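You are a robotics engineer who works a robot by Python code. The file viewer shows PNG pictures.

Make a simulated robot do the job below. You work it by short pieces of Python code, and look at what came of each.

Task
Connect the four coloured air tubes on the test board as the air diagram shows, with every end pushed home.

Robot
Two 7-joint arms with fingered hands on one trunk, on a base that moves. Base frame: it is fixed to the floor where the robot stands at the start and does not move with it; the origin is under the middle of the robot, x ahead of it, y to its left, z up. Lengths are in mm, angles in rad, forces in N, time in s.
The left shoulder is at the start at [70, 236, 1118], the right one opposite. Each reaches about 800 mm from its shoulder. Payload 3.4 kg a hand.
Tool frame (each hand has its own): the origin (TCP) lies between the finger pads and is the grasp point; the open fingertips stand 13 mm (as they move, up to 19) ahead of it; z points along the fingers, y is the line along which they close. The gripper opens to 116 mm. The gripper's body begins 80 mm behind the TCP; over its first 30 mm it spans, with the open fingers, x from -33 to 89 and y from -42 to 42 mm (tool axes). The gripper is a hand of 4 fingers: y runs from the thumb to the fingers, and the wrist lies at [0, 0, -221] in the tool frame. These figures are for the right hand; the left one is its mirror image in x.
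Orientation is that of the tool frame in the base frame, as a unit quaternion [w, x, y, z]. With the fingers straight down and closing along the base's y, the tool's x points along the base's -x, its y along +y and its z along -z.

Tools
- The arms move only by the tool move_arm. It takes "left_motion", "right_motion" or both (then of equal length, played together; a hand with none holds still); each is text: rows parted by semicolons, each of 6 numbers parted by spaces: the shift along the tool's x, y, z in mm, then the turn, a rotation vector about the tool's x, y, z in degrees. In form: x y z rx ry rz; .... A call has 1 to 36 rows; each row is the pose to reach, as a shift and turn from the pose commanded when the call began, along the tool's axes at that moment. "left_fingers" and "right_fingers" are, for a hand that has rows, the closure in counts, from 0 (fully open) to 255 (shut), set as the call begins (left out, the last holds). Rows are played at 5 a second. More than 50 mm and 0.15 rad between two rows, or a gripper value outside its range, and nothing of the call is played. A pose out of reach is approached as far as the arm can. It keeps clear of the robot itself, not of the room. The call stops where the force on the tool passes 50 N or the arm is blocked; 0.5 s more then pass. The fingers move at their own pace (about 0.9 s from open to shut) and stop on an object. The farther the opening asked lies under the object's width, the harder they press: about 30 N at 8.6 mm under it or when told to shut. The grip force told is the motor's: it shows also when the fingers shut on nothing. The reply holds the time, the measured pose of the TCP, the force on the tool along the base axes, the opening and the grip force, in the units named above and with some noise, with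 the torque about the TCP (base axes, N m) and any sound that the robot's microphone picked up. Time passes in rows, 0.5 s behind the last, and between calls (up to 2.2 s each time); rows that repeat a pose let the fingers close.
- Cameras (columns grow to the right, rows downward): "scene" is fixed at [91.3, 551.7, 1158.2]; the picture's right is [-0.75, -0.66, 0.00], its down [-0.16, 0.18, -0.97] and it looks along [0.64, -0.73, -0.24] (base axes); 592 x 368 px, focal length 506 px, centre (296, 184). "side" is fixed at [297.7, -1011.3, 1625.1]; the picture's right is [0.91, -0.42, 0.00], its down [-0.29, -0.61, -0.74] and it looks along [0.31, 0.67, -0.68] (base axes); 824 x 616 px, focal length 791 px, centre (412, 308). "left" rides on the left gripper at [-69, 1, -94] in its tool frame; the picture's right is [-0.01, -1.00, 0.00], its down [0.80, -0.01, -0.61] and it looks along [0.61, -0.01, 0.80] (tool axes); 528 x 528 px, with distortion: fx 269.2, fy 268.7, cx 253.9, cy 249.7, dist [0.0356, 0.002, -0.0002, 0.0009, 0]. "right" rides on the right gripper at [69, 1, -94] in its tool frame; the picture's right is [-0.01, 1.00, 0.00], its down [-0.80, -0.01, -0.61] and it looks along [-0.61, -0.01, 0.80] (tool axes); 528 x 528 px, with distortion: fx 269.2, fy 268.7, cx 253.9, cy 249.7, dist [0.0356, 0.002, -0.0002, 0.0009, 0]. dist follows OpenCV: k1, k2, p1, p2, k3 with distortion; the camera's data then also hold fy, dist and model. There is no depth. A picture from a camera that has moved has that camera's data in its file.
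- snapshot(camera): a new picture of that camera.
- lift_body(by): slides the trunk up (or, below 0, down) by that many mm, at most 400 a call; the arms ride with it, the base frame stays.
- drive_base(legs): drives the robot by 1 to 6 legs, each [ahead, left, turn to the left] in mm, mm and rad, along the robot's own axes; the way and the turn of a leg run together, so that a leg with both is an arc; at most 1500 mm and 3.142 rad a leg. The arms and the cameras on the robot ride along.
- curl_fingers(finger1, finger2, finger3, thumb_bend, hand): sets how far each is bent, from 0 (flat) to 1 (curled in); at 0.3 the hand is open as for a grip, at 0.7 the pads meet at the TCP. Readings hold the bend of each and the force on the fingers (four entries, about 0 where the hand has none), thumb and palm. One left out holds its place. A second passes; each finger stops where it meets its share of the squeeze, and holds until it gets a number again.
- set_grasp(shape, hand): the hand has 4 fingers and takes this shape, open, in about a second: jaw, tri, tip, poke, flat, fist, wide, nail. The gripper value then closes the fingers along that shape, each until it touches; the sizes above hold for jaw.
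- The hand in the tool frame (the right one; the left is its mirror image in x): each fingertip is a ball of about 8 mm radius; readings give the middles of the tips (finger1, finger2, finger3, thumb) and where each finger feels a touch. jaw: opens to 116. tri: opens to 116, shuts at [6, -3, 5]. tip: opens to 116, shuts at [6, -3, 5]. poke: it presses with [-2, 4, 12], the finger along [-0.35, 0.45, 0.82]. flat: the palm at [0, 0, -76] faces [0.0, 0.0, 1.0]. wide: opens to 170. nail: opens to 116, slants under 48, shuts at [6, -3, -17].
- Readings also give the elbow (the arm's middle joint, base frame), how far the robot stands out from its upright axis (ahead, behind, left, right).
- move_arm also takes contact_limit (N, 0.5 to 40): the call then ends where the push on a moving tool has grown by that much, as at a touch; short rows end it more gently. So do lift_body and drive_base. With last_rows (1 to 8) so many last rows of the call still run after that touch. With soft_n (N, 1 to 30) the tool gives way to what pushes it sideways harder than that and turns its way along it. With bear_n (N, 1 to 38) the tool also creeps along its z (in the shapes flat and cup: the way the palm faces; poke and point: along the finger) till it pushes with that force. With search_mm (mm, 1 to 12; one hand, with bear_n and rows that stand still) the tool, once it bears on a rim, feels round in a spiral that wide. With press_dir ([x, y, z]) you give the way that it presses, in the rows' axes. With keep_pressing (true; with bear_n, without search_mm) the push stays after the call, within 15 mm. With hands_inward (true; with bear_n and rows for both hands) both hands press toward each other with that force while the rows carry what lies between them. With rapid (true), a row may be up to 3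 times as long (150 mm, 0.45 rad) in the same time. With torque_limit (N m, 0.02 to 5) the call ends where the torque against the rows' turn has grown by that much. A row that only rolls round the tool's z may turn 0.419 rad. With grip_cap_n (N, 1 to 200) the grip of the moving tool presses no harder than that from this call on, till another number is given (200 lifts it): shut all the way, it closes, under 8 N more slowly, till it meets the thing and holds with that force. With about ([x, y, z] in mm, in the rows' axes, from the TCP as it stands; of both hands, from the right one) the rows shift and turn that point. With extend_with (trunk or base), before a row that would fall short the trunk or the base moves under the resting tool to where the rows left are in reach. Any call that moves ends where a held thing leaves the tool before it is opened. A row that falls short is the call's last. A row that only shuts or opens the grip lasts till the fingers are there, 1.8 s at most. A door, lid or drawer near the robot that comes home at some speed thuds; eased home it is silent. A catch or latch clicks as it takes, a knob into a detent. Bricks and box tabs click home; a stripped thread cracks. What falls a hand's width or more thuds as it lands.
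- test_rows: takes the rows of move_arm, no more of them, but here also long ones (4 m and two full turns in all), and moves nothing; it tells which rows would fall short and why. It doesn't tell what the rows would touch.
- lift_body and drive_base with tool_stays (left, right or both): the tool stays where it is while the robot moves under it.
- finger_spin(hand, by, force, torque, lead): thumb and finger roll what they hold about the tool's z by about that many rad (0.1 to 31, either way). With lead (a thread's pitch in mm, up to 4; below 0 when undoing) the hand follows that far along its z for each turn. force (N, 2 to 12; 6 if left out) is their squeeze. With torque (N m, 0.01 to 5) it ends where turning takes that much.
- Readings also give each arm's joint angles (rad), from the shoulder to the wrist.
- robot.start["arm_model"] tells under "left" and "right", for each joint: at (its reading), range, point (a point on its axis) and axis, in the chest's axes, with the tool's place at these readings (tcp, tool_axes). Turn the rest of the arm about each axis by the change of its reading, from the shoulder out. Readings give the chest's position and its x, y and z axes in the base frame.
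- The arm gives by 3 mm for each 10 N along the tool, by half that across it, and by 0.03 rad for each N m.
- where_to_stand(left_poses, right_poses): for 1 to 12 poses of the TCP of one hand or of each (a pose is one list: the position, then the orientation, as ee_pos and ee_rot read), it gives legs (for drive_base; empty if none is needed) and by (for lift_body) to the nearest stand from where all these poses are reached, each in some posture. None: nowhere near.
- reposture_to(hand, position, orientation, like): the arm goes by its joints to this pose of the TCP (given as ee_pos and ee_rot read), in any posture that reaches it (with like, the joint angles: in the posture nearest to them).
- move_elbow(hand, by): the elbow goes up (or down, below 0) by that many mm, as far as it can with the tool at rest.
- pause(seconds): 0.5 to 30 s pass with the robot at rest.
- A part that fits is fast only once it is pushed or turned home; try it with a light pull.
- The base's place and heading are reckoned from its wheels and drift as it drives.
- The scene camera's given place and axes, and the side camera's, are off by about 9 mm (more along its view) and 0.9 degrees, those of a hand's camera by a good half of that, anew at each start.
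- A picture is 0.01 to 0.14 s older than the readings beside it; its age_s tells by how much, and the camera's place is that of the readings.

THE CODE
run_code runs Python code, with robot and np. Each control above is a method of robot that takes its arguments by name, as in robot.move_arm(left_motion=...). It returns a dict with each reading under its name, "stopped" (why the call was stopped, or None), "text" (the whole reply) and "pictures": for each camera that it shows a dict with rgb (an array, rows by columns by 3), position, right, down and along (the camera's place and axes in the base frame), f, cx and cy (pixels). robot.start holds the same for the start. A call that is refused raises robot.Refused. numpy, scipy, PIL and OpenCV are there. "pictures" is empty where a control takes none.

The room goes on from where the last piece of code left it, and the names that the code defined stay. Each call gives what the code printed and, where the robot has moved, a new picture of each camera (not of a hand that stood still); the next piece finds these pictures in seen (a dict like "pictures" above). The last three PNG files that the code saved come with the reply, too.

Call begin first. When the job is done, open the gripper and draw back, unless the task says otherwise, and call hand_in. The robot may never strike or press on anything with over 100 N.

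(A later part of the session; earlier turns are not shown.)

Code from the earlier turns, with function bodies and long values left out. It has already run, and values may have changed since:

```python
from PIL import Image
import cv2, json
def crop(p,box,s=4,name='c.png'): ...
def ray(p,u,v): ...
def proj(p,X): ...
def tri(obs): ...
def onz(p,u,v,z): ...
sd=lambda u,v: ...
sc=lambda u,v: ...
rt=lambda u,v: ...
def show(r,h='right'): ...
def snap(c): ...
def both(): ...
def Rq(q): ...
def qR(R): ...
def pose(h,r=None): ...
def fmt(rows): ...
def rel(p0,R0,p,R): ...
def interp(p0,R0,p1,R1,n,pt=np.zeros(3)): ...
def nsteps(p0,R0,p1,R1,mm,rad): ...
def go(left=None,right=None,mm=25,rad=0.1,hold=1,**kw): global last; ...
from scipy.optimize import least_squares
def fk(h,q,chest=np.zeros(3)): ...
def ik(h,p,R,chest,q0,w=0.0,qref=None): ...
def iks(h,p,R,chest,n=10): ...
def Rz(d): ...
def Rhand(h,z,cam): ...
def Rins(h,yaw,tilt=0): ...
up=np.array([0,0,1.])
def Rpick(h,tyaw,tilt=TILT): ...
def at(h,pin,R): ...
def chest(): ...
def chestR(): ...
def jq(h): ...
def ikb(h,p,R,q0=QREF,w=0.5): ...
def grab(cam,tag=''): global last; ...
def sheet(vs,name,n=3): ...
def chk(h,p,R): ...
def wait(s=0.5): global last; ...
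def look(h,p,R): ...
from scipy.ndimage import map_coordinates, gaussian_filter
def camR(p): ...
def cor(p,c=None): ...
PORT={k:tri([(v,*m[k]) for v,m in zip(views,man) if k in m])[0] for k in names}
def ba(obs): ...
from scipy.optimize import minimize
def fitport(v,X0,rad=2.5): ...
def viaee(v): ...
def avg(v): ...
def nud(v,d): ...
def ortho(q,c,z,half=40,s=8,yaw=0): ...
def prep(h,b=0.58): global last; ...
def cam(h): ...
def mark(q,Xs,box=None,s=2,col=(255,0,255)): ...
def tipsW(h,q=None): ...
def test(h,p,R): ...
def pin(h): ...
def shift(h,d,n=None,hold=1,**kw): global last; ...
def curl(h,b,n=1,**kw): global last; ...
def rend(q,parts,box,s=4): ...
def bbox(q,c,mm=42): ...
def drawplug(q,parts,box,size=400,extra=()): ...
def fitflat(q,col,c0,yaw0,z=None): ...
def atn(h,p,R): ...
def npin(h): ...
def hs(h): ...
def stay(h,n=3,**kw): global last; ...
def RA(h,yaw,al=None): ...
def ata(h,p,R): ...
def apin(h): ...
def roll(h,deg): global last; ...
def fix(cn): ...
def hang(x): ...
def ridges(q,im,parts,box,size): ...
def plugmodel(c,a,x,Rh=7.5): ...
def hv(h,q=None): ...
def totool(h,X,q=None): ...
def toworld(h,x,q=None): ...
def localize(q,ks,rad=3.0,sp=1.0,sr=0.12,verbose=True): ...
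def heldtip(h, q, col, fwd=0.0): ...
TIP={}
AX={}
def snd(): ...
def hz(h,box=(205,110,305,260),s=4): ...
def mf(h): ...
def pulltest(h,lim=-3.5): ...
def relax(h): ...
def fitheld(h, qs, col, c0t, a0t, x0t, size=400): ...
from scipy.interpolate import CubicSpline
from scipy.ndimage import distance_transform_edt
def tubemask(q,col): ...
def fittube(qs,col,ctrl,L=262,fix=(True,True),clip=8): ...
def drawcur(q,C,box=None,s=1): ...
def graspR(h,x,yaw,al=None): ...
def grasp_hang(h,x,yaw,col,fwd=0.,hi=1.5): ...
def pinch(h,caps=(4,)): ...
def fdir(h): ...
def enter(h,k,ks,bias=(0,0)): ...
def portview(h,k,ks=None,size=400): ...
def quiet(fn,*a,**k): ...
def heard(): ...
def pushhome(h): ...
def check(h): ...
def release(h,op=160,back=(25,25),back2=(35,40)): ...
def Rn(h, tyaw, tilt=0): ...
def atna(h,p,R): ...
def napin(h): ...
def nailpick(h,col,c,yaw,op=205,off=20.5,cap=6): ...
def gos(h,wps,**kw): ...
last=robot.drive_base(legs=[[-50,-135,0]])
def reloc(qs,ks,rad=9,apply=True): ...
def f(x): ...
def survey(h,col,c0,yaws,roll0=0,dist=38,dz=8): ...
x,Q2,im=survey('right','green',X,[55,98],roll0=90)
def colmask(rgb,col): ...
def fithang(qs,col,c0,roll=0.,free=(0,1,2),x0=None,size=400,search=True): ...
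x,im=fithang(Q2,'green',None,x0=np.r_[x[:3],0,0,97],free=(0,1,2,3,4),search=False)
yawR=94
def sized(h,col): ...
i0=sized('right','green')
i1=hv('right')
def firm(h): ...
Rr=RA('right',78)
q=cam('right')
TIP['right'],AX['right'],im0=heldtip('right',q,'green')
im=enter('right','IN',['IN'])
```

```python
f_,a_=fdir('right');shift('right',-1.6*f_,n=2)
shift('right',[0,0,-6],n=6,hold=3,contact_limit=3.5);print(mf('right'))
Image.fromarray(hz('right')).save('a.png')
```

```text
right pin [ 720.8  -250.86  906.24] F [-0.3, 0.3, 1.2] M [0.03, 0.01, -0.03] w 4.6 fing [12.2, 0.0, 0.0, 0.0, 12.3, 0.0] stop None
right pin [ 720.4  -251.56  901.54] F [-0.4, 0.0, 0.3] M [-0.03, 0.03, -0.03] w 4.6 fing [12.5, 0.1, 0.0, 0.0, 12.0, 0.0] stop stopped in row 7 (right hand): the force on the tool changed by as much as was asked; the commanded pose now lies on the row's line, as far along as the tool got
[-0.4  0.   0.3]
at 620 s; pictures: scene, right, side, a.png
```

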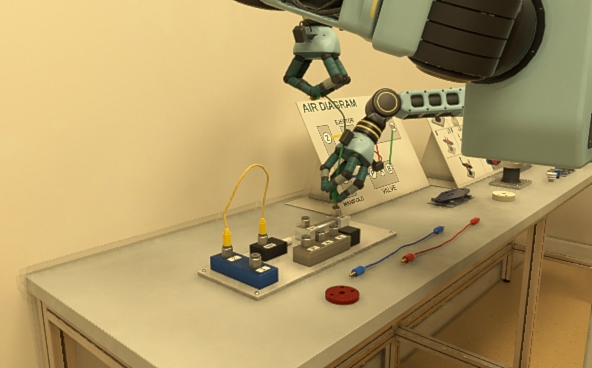

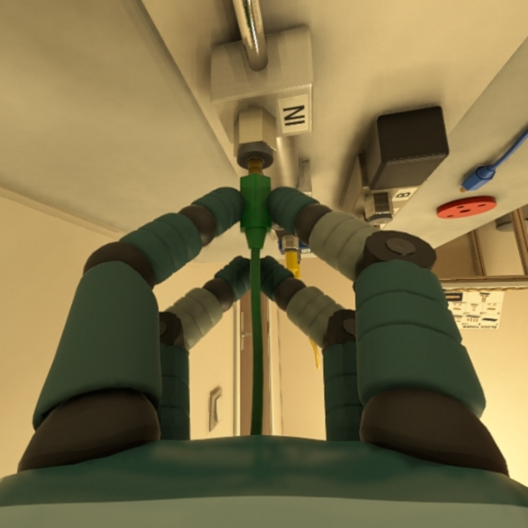

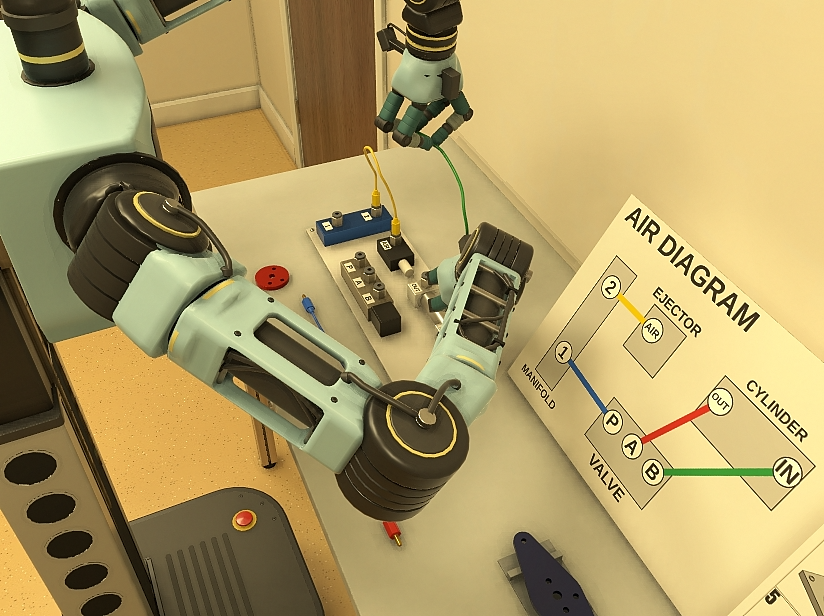

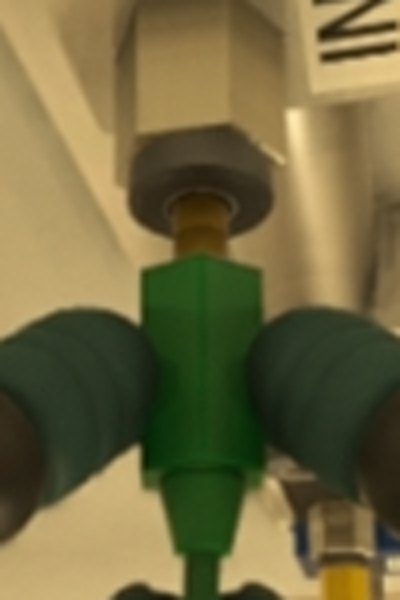

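```python
ok=pushhome('right');print(ok)
im=check('right') if ok else hz('right')
if ok: release('right',170,back2=(15,25))
print(last['left_finger forces'],last['left_fingertips'])
Image.fromarray(im).save('a.png')
```

```text
down 3.0 F [-0.04 -0.82  3.11] z 875.1 fing 18.1 [] 
down 6.0 F [-0.04 -0.62  5.34] z 873.5 fing 18.3 [] 
down 9.0 F [-0.22 -1.11  9.08] z 871.7 fing 19.2 [] 
down 10.5 F [-0.82 -0.4  10.88] z 871.8 fing 19.9 [] 
down 12.0 F [-0.69 -0.05  9.17] z 867.8 fing 19.7 [] 
down 13.5 F [-0.33 -1.27  8.72] z 867.5 fing 19.4 ['heard: snap'] 
down 15.0 F [-1.31 -0.21  9.92] z 867.0 fing 19.9 [] 
down 16.5 F [-1.14 -0.25 13.14] z 866.6 fing 20.7 [] 
down 18.0 F [-0.7  -1.06 15.07] z 865.6 fing 20.3 [] 
True
pull [-0.84 -1.25 -3.38]
right pin [ 713.49 -291.68  915.49] F [0.1, 0.5, 1.2] M [-0.02, 0.0, 0.0] w 39.6 fing [0.0, 0.0, 0.0, 0.1, 0.1, 0.1] stop None
right pin [ 704.29 -323.97  925.77] F [1.0, 0.1, -0.2] M [0.02, -0.03, -0.03] w 39.6 fing [0.1, 0.0, 0.0, 0.0, 0.0, 0.0] stop None
[0.1, 3.6, 3.6, 0.1, 0.1, 0.0] [[-18.6, 5.0, -20.3], [18.8, 7.9, -16.8], [18.6, -7.9, -16.7], [-19.1, -5.0, -19.1]]
at 655 s; pictures: scene, right, side, a.png
```

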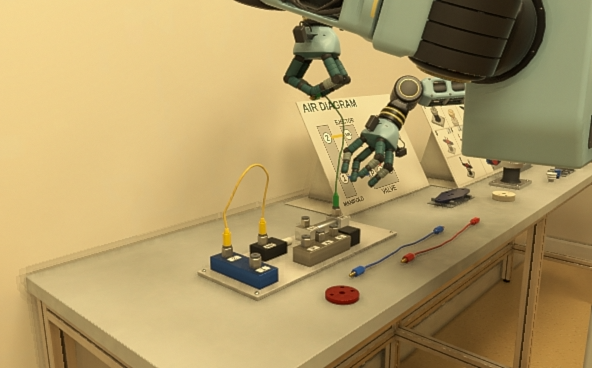

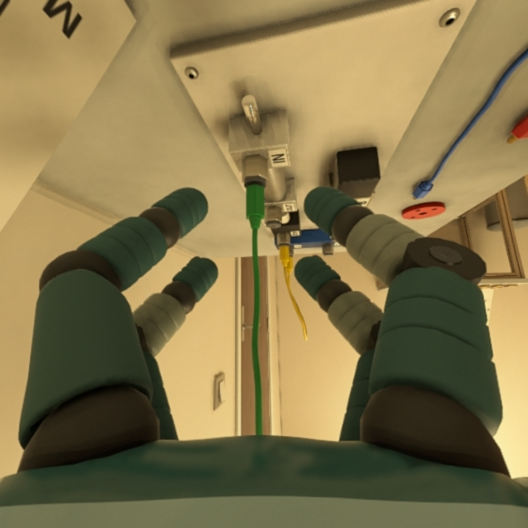

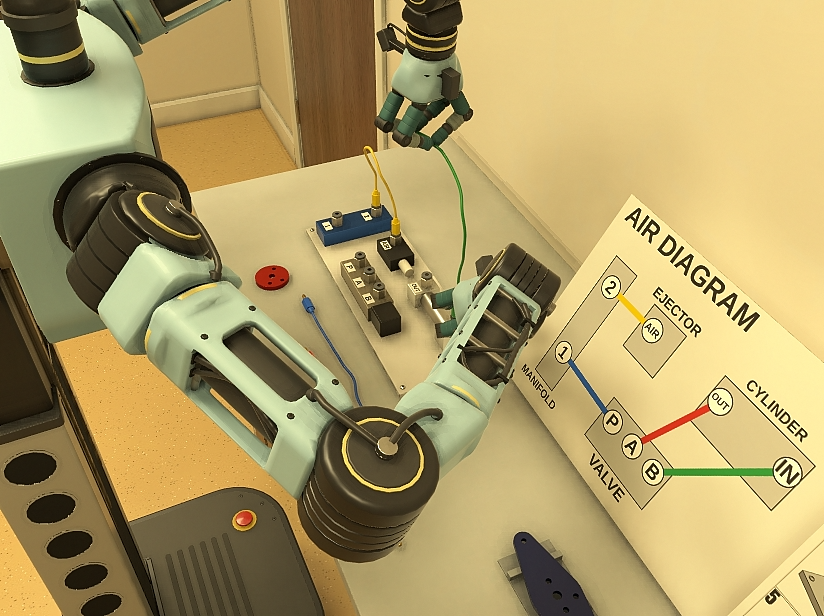

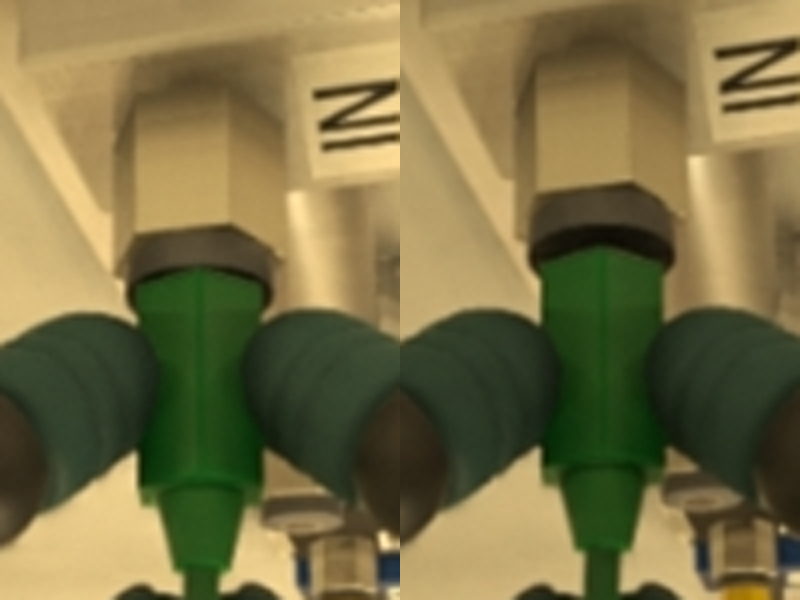

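```python
R_=pose('right')[1];f=R_[:,2]*[1,1,0];f/=np.linalg.norm(f)
shift('right',R_[:,2]*15+f*25,n=4,contact_limit=4);shift('right',R_[:,2]*25+f*25,n=6,contact_limit=4)
i0=hz('right');quiet(pinch,'right');firm('right');quiet(stay,'right',4,right_fingers=255,grip_cap_n=17);print(mf('right'))
ims=[i0]
for i in range(7):
    quiet(shift,'right',[0,0,-1.3],n=2,hold=3,contact_limit=12);print(mf('right'),apin('right')[2],heard())
    if i%2==1 or mf('right')[2]>15: ims.append(hz('right'))
    if mf('right')[2]>15: break
Image.fromarray(np.hstack(ims)).save('a.png')
```

```text
right pin [ 713.6  -291.57  914.86] F [-0.3, 0.6, -0.5] M [0.03, 0.02, 0.03] w 39.6 fing [0.0, 0.1, 0.1, 0.0, 0.1, 0.0] stop None
right pin [ 721.5  -250.77  895.76] F [0.3, 0.8, 0.6] M [0.0, 0.01, 0.0] w 39.6 fing [0.0, 0.0, 0.0, 0.0, 0.0, 0.1] stop None
right grip [10.9, 0.0, 0.0, 0.0, 11.6, 0.0] [18.9, 13.0, 3.5] [19.4, -11.4, 4.0] None
[ 0.7  -0.01  0.21]
[0.91 0.97 1.32] 870.9398612419426 []
[-0.05  0.73  3.75] 870.6398612419425 []
[1.62 0.35 6.53] 869.2398612419425 []
[ 0.9  -0.18  8.8 ] 868.7398612419425 []
[0.48 0.4  8.67] 869.5398612419426 []
[-0.36  0.23 10.06] 868.4398612419426 []
[ 0.46  0.14 11.5 ] 868.1585457881094 []
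at 677 s; pictures: scene, right, side, a.png
```

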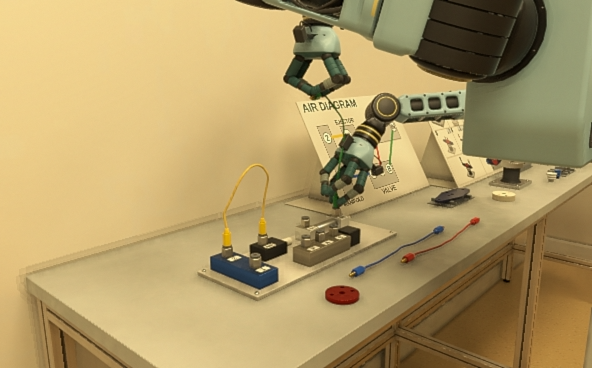

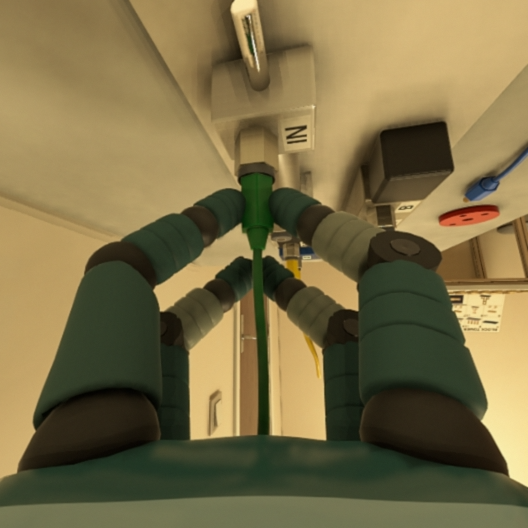

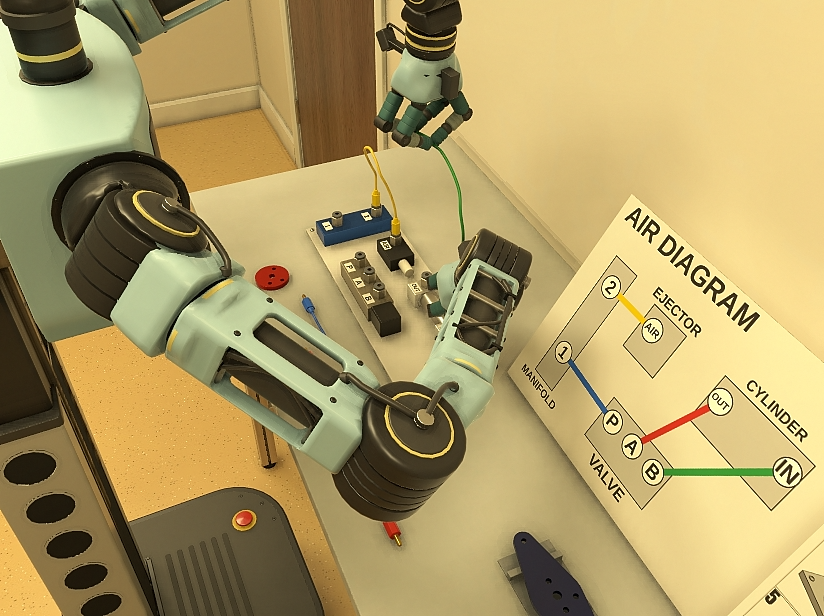

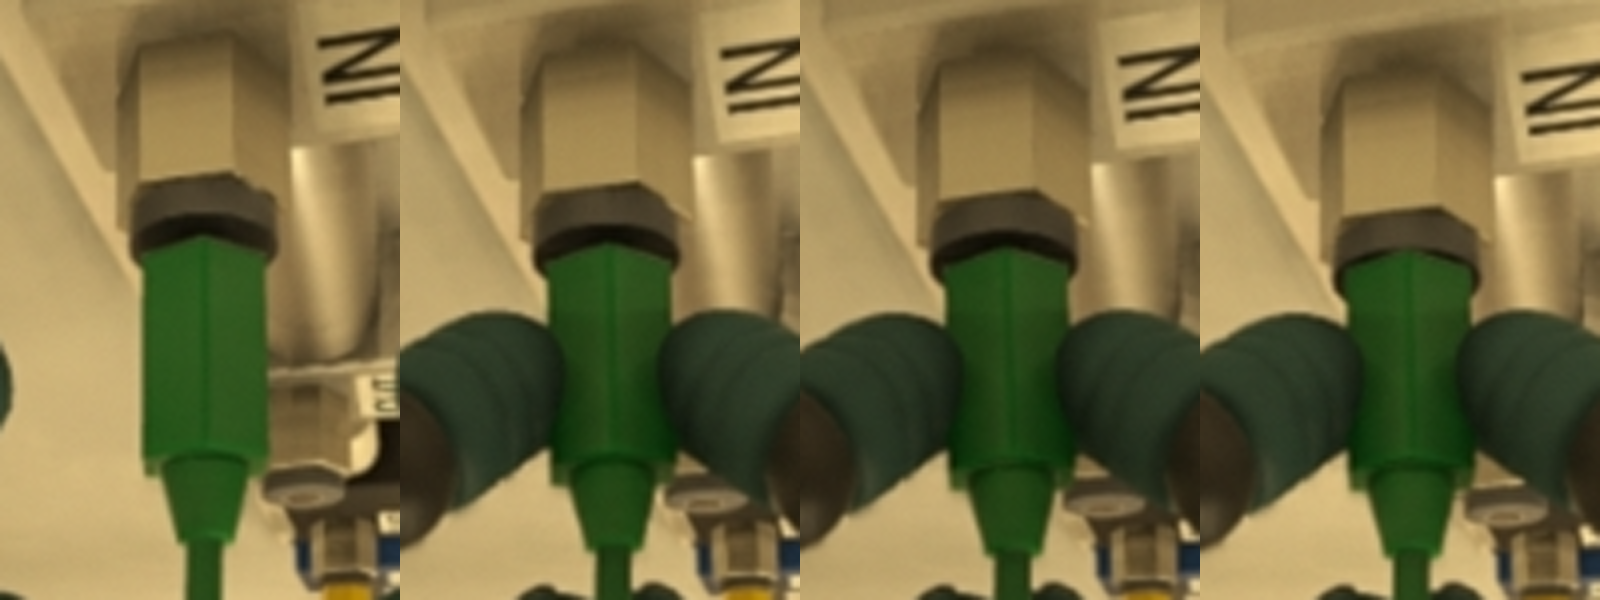

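```python
def bottom(h,F=15):
    for i in range(5):
        if mf(h)[2]>F: break
        quiet(shift,h,[0,0,-1.2],n=2,hold=3,contact_limit=12);print(mf(h),heard())
def unload(h):
    for i in range(6):
        f=mf(h)[2]
        if f<2.5: break
        quiet(shift,h,[0,0,min(3,(f-1)*0.3)],n=2,hold=3)
    print('unloaded',mf(h))
bottom('right');i0=hz('right');unload('right');i1=hz('right')
quiet(stay,'right',4,right_fingers=190);wait(1);i2=hz('right')
release('right',170,back2=(15,25))
Image.fromarray(np.hstack([i0,i1,i2])).save('a.png')
```

```text
[ 1.77  0.07 13.62] []
[ 0.8   1.62 16.46] []
unloaded [2.67 1.27 2.29]
right pin [ 712.29 -291.48  911.69] F [0.5, -0.2, -0.1] M [0.02, 0.01, 0.01] w 38.2 fing [0.0, 0.0, 0.1, 0.1, 0.0, 0.1] stop None
right pin [ 705.81 -323.89  921.3 ] F [0.6, 0.7, 0.7] M [0.0, -0.04, -0.01] w 38.2 fing [0.1, 0.0, 0.0, 0.0, 0.1, 0.0] stop None
at 695 s; pictures: scene, right, side, a.png
```

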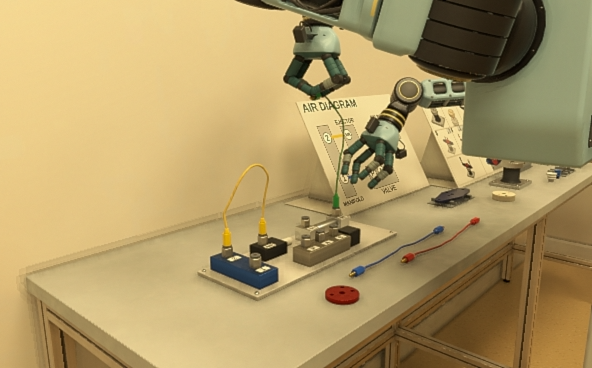

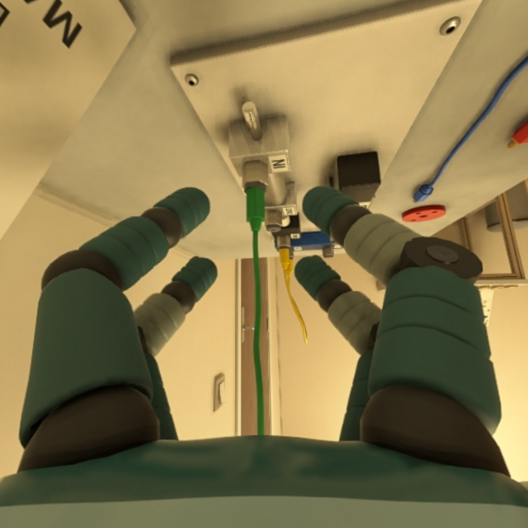

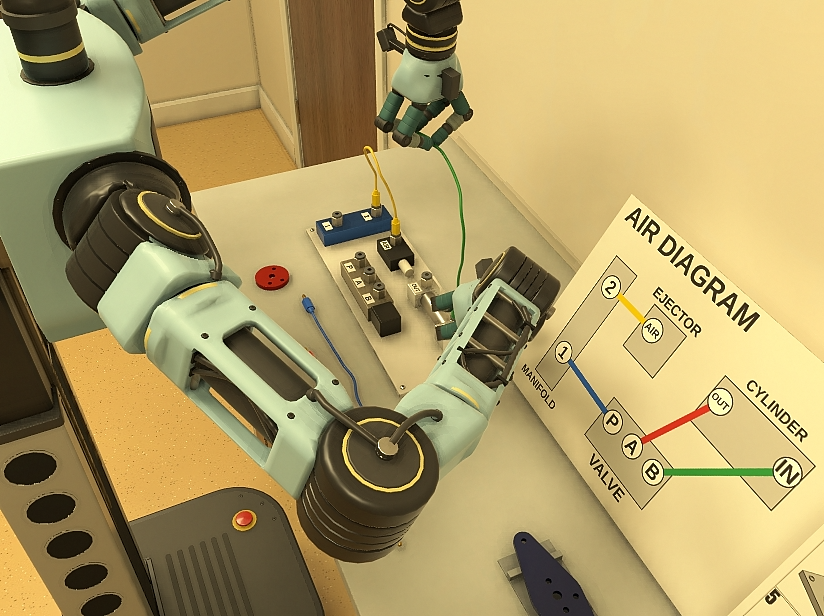

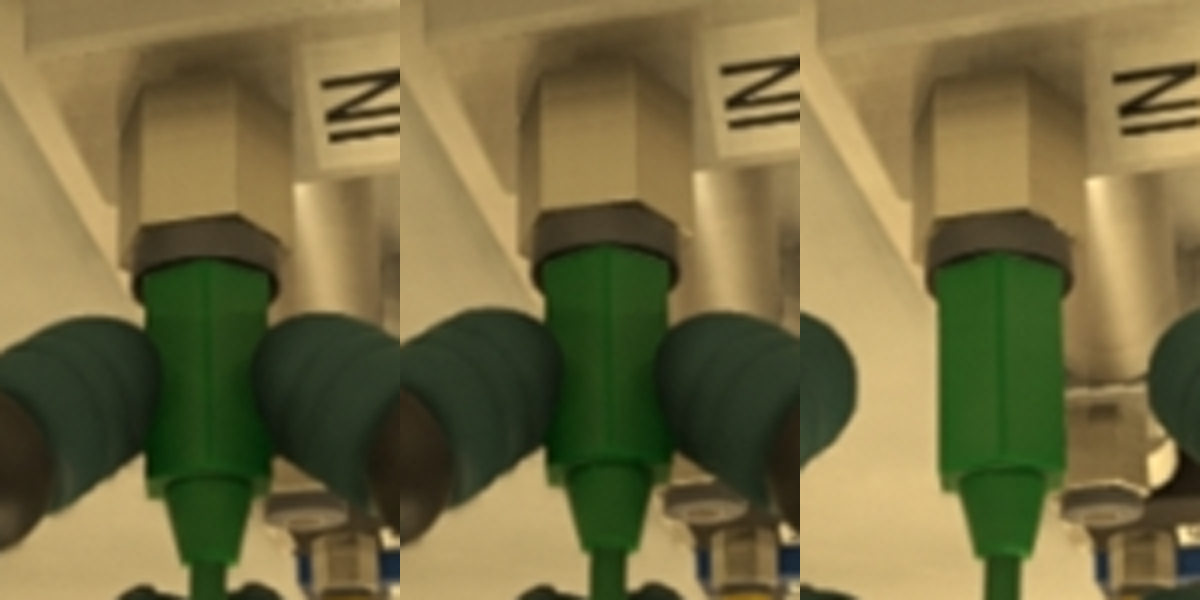

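```python
gos('left',[atna('left',[635,-125,1035],Rn('left',115,-10))],mm=8);print(last['left_finger forces'],jq('left'))
gos('right',[ata('right',[715,-350,985],RA('right',95))],right_fingers=140);print(jq('right'))
def tubemask(q,col): return colmask(q['rgb'],col)>.5
def fittube(qs,col,ctrl,L=262,clip=8,wend=(1,1)):
    DT=[distance_transform_edt(~tubemask(q,col)) for q in qs];ctrl=np.array(ctrl,float);n=len(ctrl);ts=np.linspace(0,1,41)
    def cur(x): return CubicSpline(np.linspace(0,1,n),np.vstack([ctrl[0],x.reshape(-1,3)]))(ts)
    def f(x,sc_):
        C=cur(x);res=[]
        for q,D in zip(qs,DT):
            uv=proj(q,C);H,W=D.shape;ok=(uv[:,0]>0)&(uv[:,0]<W-1)&(uv[:,1]>0)&(uv[:,1]<H-1)&((C-q['position'])@q['along']>20)
            d=ok*map_coordinates(D,[uv[:,1],uv[:,0]],order=1,mode='nearest');res.append(sc_*np.sqrt(np.log1p((d/sc_)**2)))
        seg=np.linalg.norm(np.diff(C,axis=0),axis=1)
        return np.r_[np.concatenate(res),(seg-L/40)*2.0,np.diff(C,2,axis=0).ravel()*1.0,(C[-1]-ctrl[-1])*wend[1]]
    x=ctrl[1:].ravel()
    for sc_ in (clip*3,clip/3): x=least_squares(f,x,args=(sc_,),max_nfev=60).x
    return cur(x)
qr=cam('right');qs=fix('scene');qd=fix('side')
t0=PORT['IN']+[0,0,30];t1=npin('left')+[0,0,-3]
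C=fittube([qr,qs,qd],'green',[t0,t0+[-2,3,45],t0+[-8,15,88],t0+[-18,38,122],t0+[-35,70,142],t1]);print(C[::4])
Image.fromarray(np.hstack([drawcur(qr,C),drawcur(qs,C,(230,80,406,256),3),drawcur(qd,C,(310,160,486,336),3)])).save('a.png')
```

```text
left at [ 645.  -142.7 1020.7] err [ 0.81  2.01 -0.37] rot err 0.15 F [0.7, -0.2, 0.1] w 0.0 stop None
[0.1, 2.9, 3.0, 0.0, 0.1, 0.0] [ 1.75  0.62 -1.6   2.04  1.68 -1.4  -1.28]
right at [ 712.6 -339.6 1001.6] err [-1.38 -1.22  0.94] rot err 0.24 F [0.3, 0.1, 0.1] w 51.5 stop None
[ 1.06  1.03 -1.    1.78  1.93 -1.36 -2.58]
[[ 713.84 -277.75  886.09]
 [ 712.06 -277.82  911.99]
 [ 709.63 -280.85  939.77]
 [ 705.55 -282.88  967.26]
 [ 698.8  -279.93  992.31]
 [ 689.34 -268.94 1012.88]
 [ 681.09 -250.44 1027.55]
 [ 677.3  -226.29 1035.65]
 [ 674.63 -199.92 1038.87]
 [ 668.11 -175.15 1039.52]
 [ 652.76 -155.82 1039.9 ]]
at 700 s; pictures: scene, right, left, side, a.png
```

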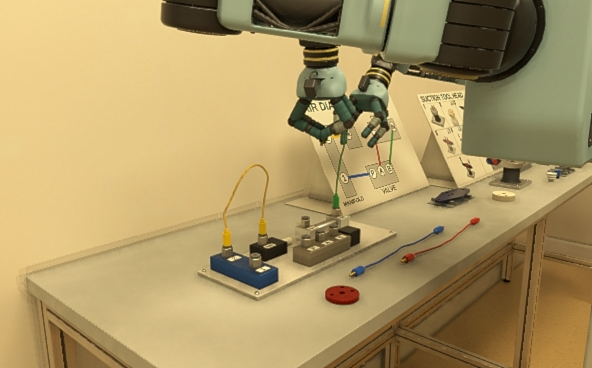

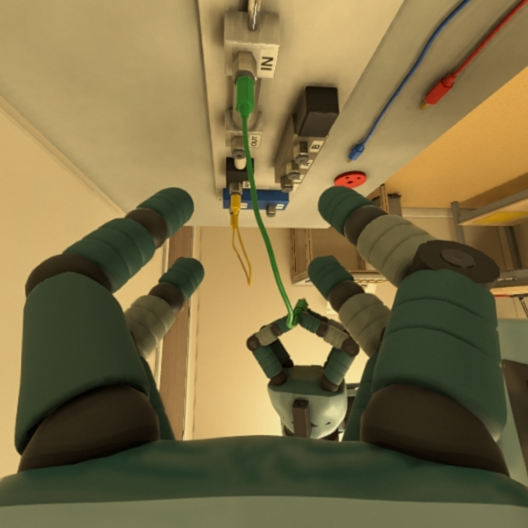

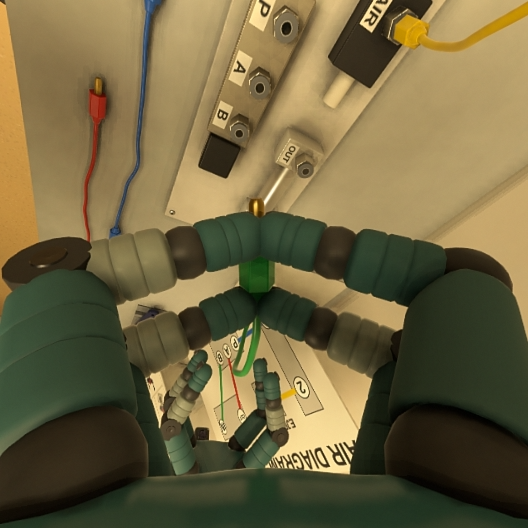

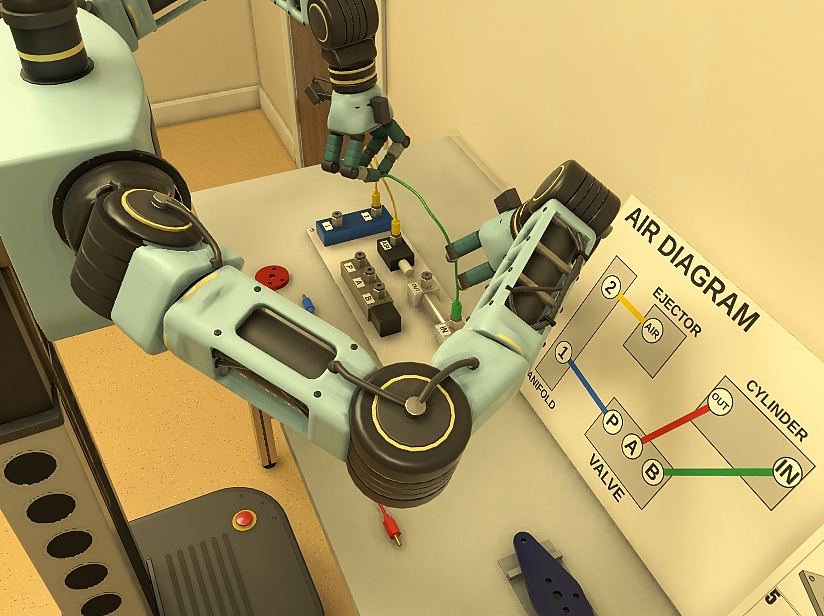

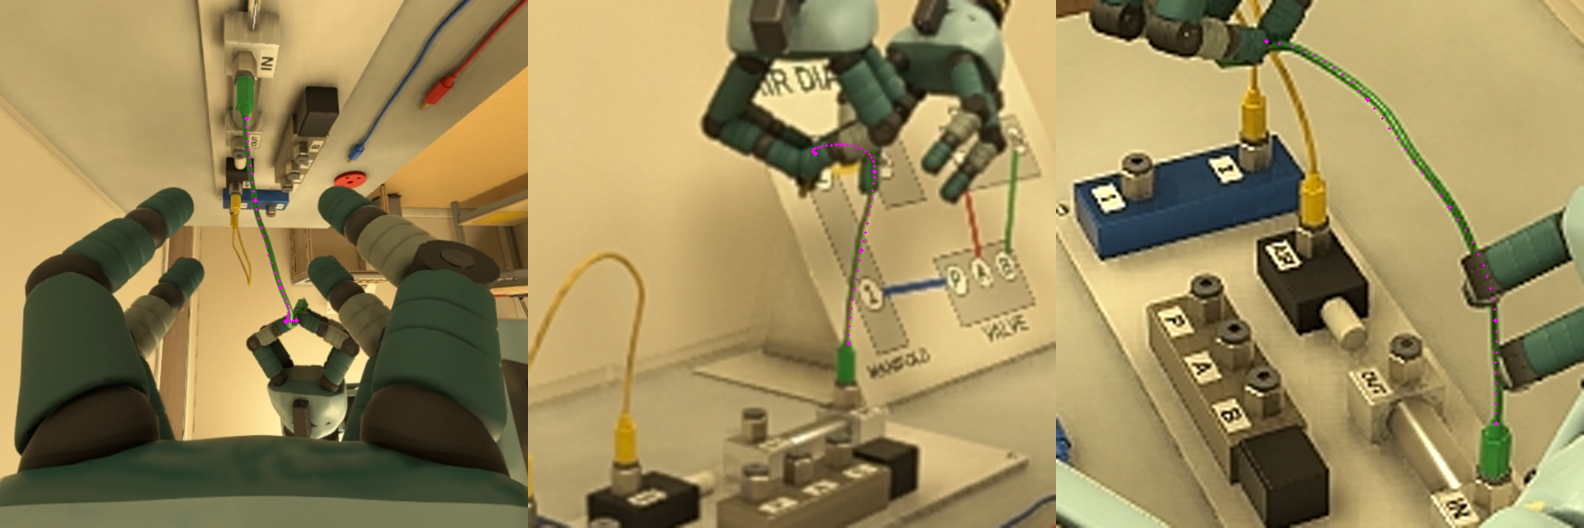

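```python
def hook(h,Hk,yaw,C,al=None):
    Rh_=RA(h,yaw,al);zt=Rh_[:,2];Hk=np.array(Hk,float)
    if not gos(h,[(Hk-45*zt,Rh_)],mm=15,**{h+'_fingers':135}): return
    q1=cam(h);gos(h,[(Hk+20*zt,Rh_)],mm=8);q2=cam(h);print(jq(h))
    return np.hstack([drawcur(q1,C),drawcur(q2,C)])
im=hook('right',[691,-271,1010],105,C)
quiet(stay,'right',6,right_fingers=255,grip_cap_n=8);hs('right')
Image.fromarray(im).save('a.png')
```

```text
right at [ 698.1 -298.1 1044.4] err [-0.39  0.84 -0.07] rot err 0.58 F [-0.1, -0.6, 0.8] w 54.4 stop None
right at [ 688.1 -260.2  995.8] err [ 0.43 -1.62  1.12] rot err 0.26 F [-0.8, 0.7, 0.1] w 54.4 stop None
[ 1.1   0.84 -1.07  1.8   1.87 -1.36 -2.55]
right npin [ 687.15 -257.24 1021.32] F [-0.8, -0.6, -0.3] w 0.1 ff 8.0 fing [0.1, 0.1, 0.0, 0.0, 0.0, 0.1] 
  tips [[19.3, 6.3, 7.1], [-19.2, 6.1, 6.6], [-18.8, -5.2, 5.6], [19.2, -3.9, 6.9]] 
  touch None None
at 709 s; pictures: scene, right, side, a.png
```

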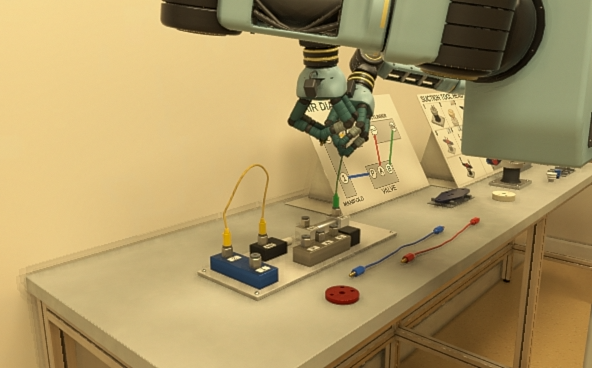

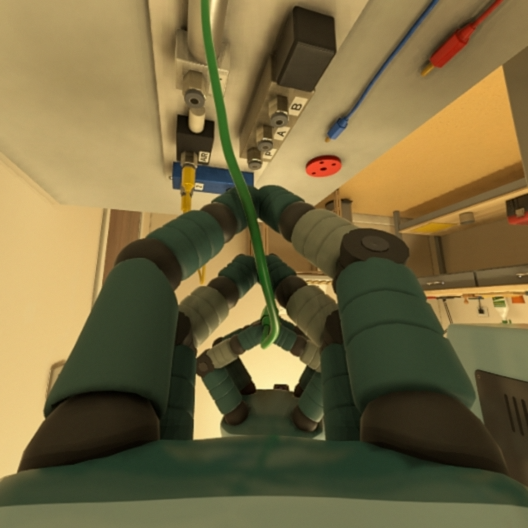

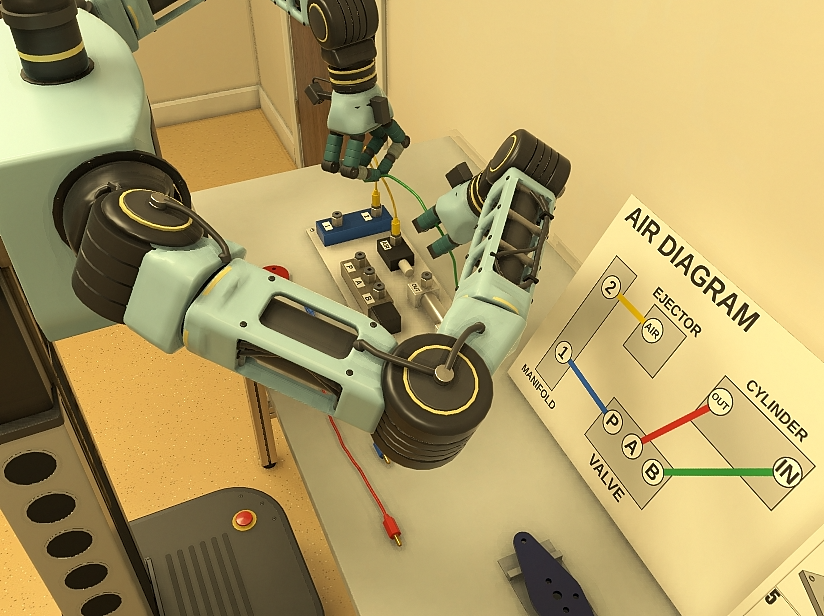

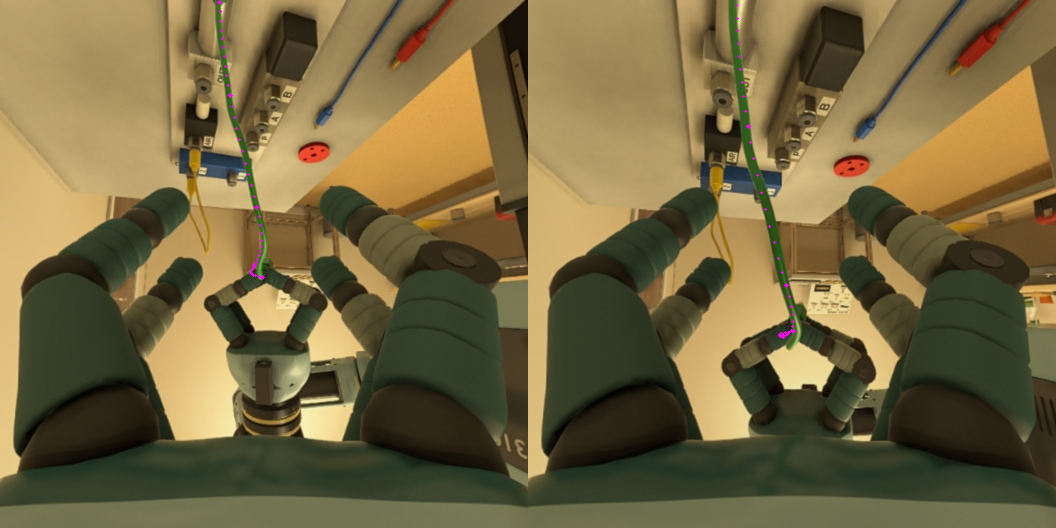

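```python
Rl=RA('left',-62,40)
gos('left',[atn('left',[645,-178,965],Rl)],mm=8,rad=.06);print(last['left_finger forces'],jq('left'),last['stopped'])
s0=fix('scene')
quiet(stay,'left',5,left_fingers=175);print(last['stopped'])
R_=pose('left')[1];shift('left',-R_[:,2]*45-Rz(-62)@[25,0,0],n=6)
last=robot.set_grasp(shape='jaw',hand='left');quiet(stay,'left',3,left_fingers=150,grip_cap_n=4)
wait(6)
```

```text
left at [ 642.5 -177.6  939.8] err [-0.95 -2.52  0.42] rot err 0.16 F [0.5, 0.0, -0.5] w 0.0 stop None
[0.0, 2.8, 2.7, 0.0, 0.0, 0.1] [ 1.44  0.87 -1.74  2.3   0.99 -0.79 -1.05] None
None
left pin [ 625.65 -144.12  981.87] F [-0.1, 1.0, -0.2] M [0.01, -0.01, -0.01] w 37.5 fing [0.0, 0.1, 0.0, 0.0, 0.0, 0.1] stop None
at 727 s; pictures: scene, left, side
```

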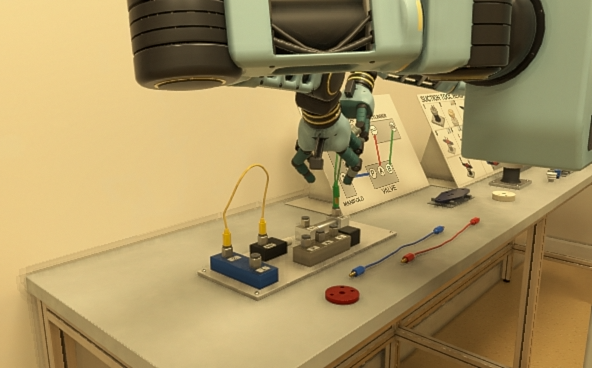

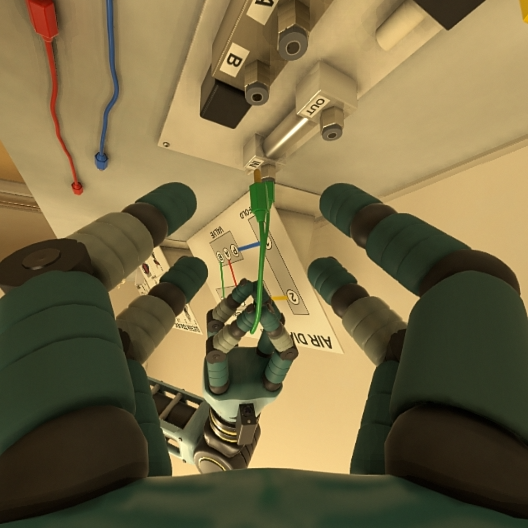

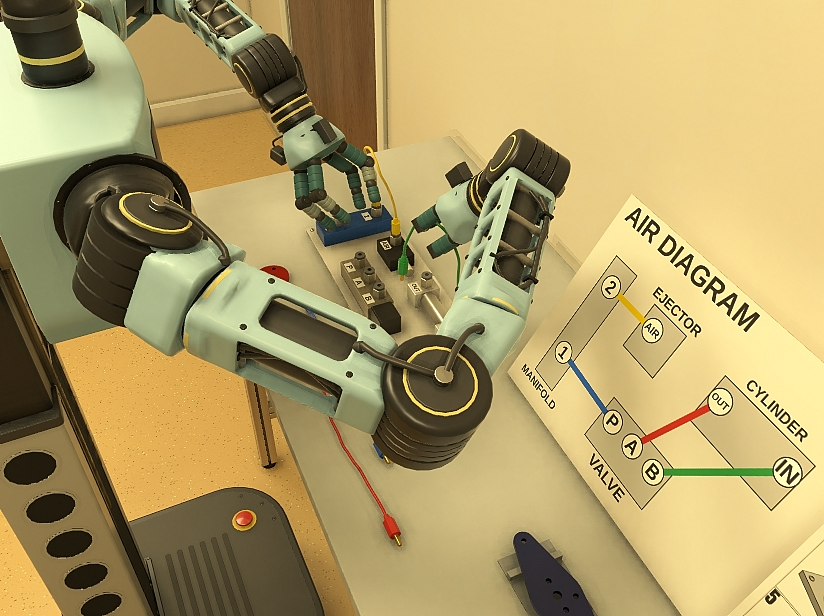

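```python
ql=cam('left');X,e=tri([(ql,260,200),(fix('side'),403,265)]);print(X,e)
x,Q2,im=survey('left','green',X,[-25,-70],roll0=0)
Image.fromarray(im).save('a.png')
```

```text
[ 663.5 -206.7  913.9] [1.01 1.01]
plug [ 664.25 -207.39  913.68   -2.02    3.73    0.  ] [ 1.53  0.83 -1.82  2.21  1.18 -0.68 -1.28]
at 733 s; pictures: scene, left, side, a.png
```

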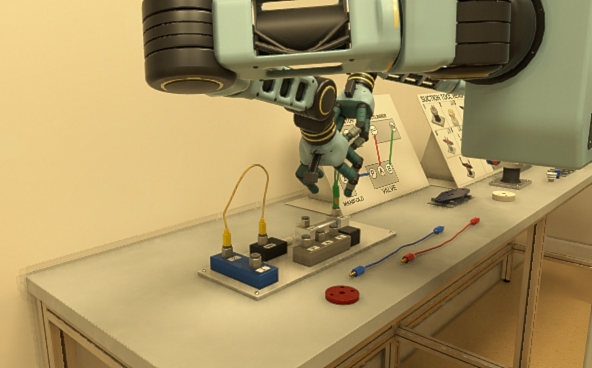

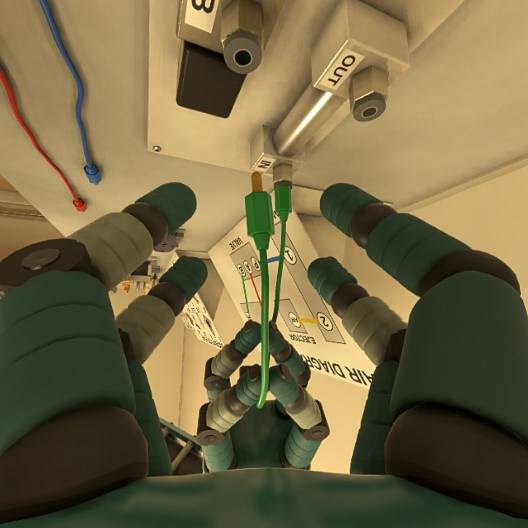

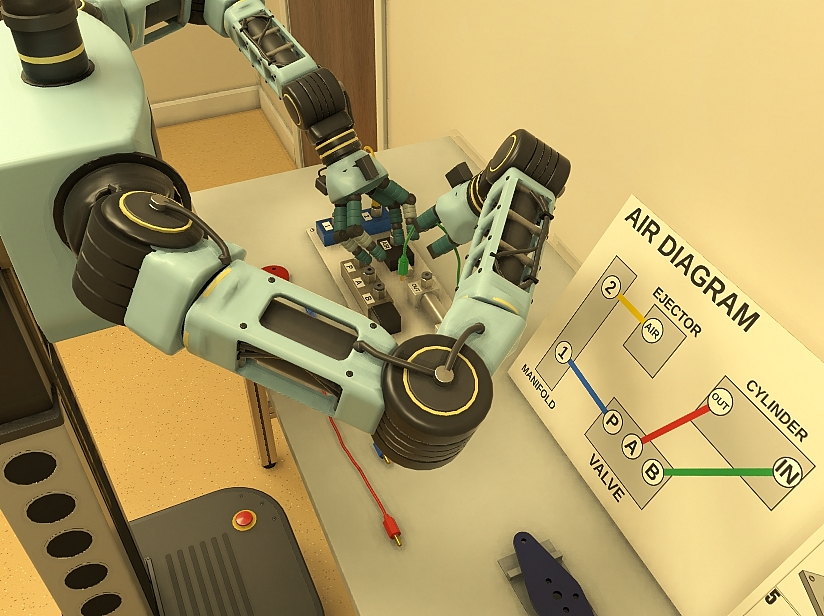

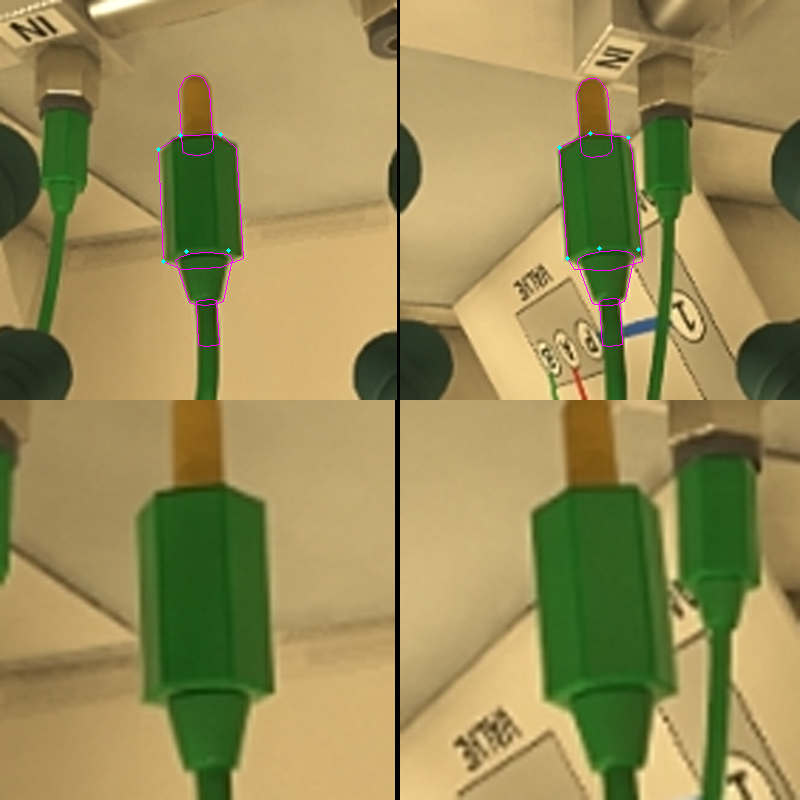

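```python
yawL=-46
x,_=fithang(Q2,'green',None,x0=np.r_[x[:5],yawL],free=(0,1,2,3,4),search=False);print(x)
im=grasp_hang('left',x,yawL,'green',fwd=-1.5,hi=1.0)
i0=sized('left','green');quiet(pinch,'left');hs('left');i1=hv('left')
Image.fromarray(np.hstack([i0,i1])).save('a.png')
```

```text
[ 664.44 -207.59  913.51   -1.87    3.74  -46.  ]
left at [ 648.2 -188.4  934.6] err [-0.35  0.64 -0.06] rot err 0.74 F [-0.2, -0.6, 0.3] w 36.7 stop None
left at [ 663.8 -205.9  930.4] err [-0.45 -0.18  0.23] rot err 0.12 F [0.3, 0.5, 0.0] w 36.7 stop None
close view correction [-1.01 -0.96 -0.28] size depth -1.6800398070479114
left pin [ 686.28 -227.25  937.29] F [0.4, 0.0, -0.5] M [-0.01, 0.02, -0.02] w 36.7 fing [0.0, 0.1, 0.0, 0.0, 0.0, 0.0] stop None
size depth -0.1, along 0.6, side 0.1
left npin [ 677.4  -216.99  954.69] F [-0.2, 1.2, -0.4] w 5.7 ff 4.3 fing [4.0, 0.1, 0.0, 0.1, 4.0, 0.0] 
  tips [[-18.8, 14.0, 5.2], [19.2, 5.2, 4.7], [19.2, -7.1, 4.0], [-18.8, -11.8, 4.7]] 
  touch [[-19.0, 6.9, 3.9], None, None, [-18.6, -5.9, 4.2]] None
at 742 s; pictures: scene, left, side, a.png
```

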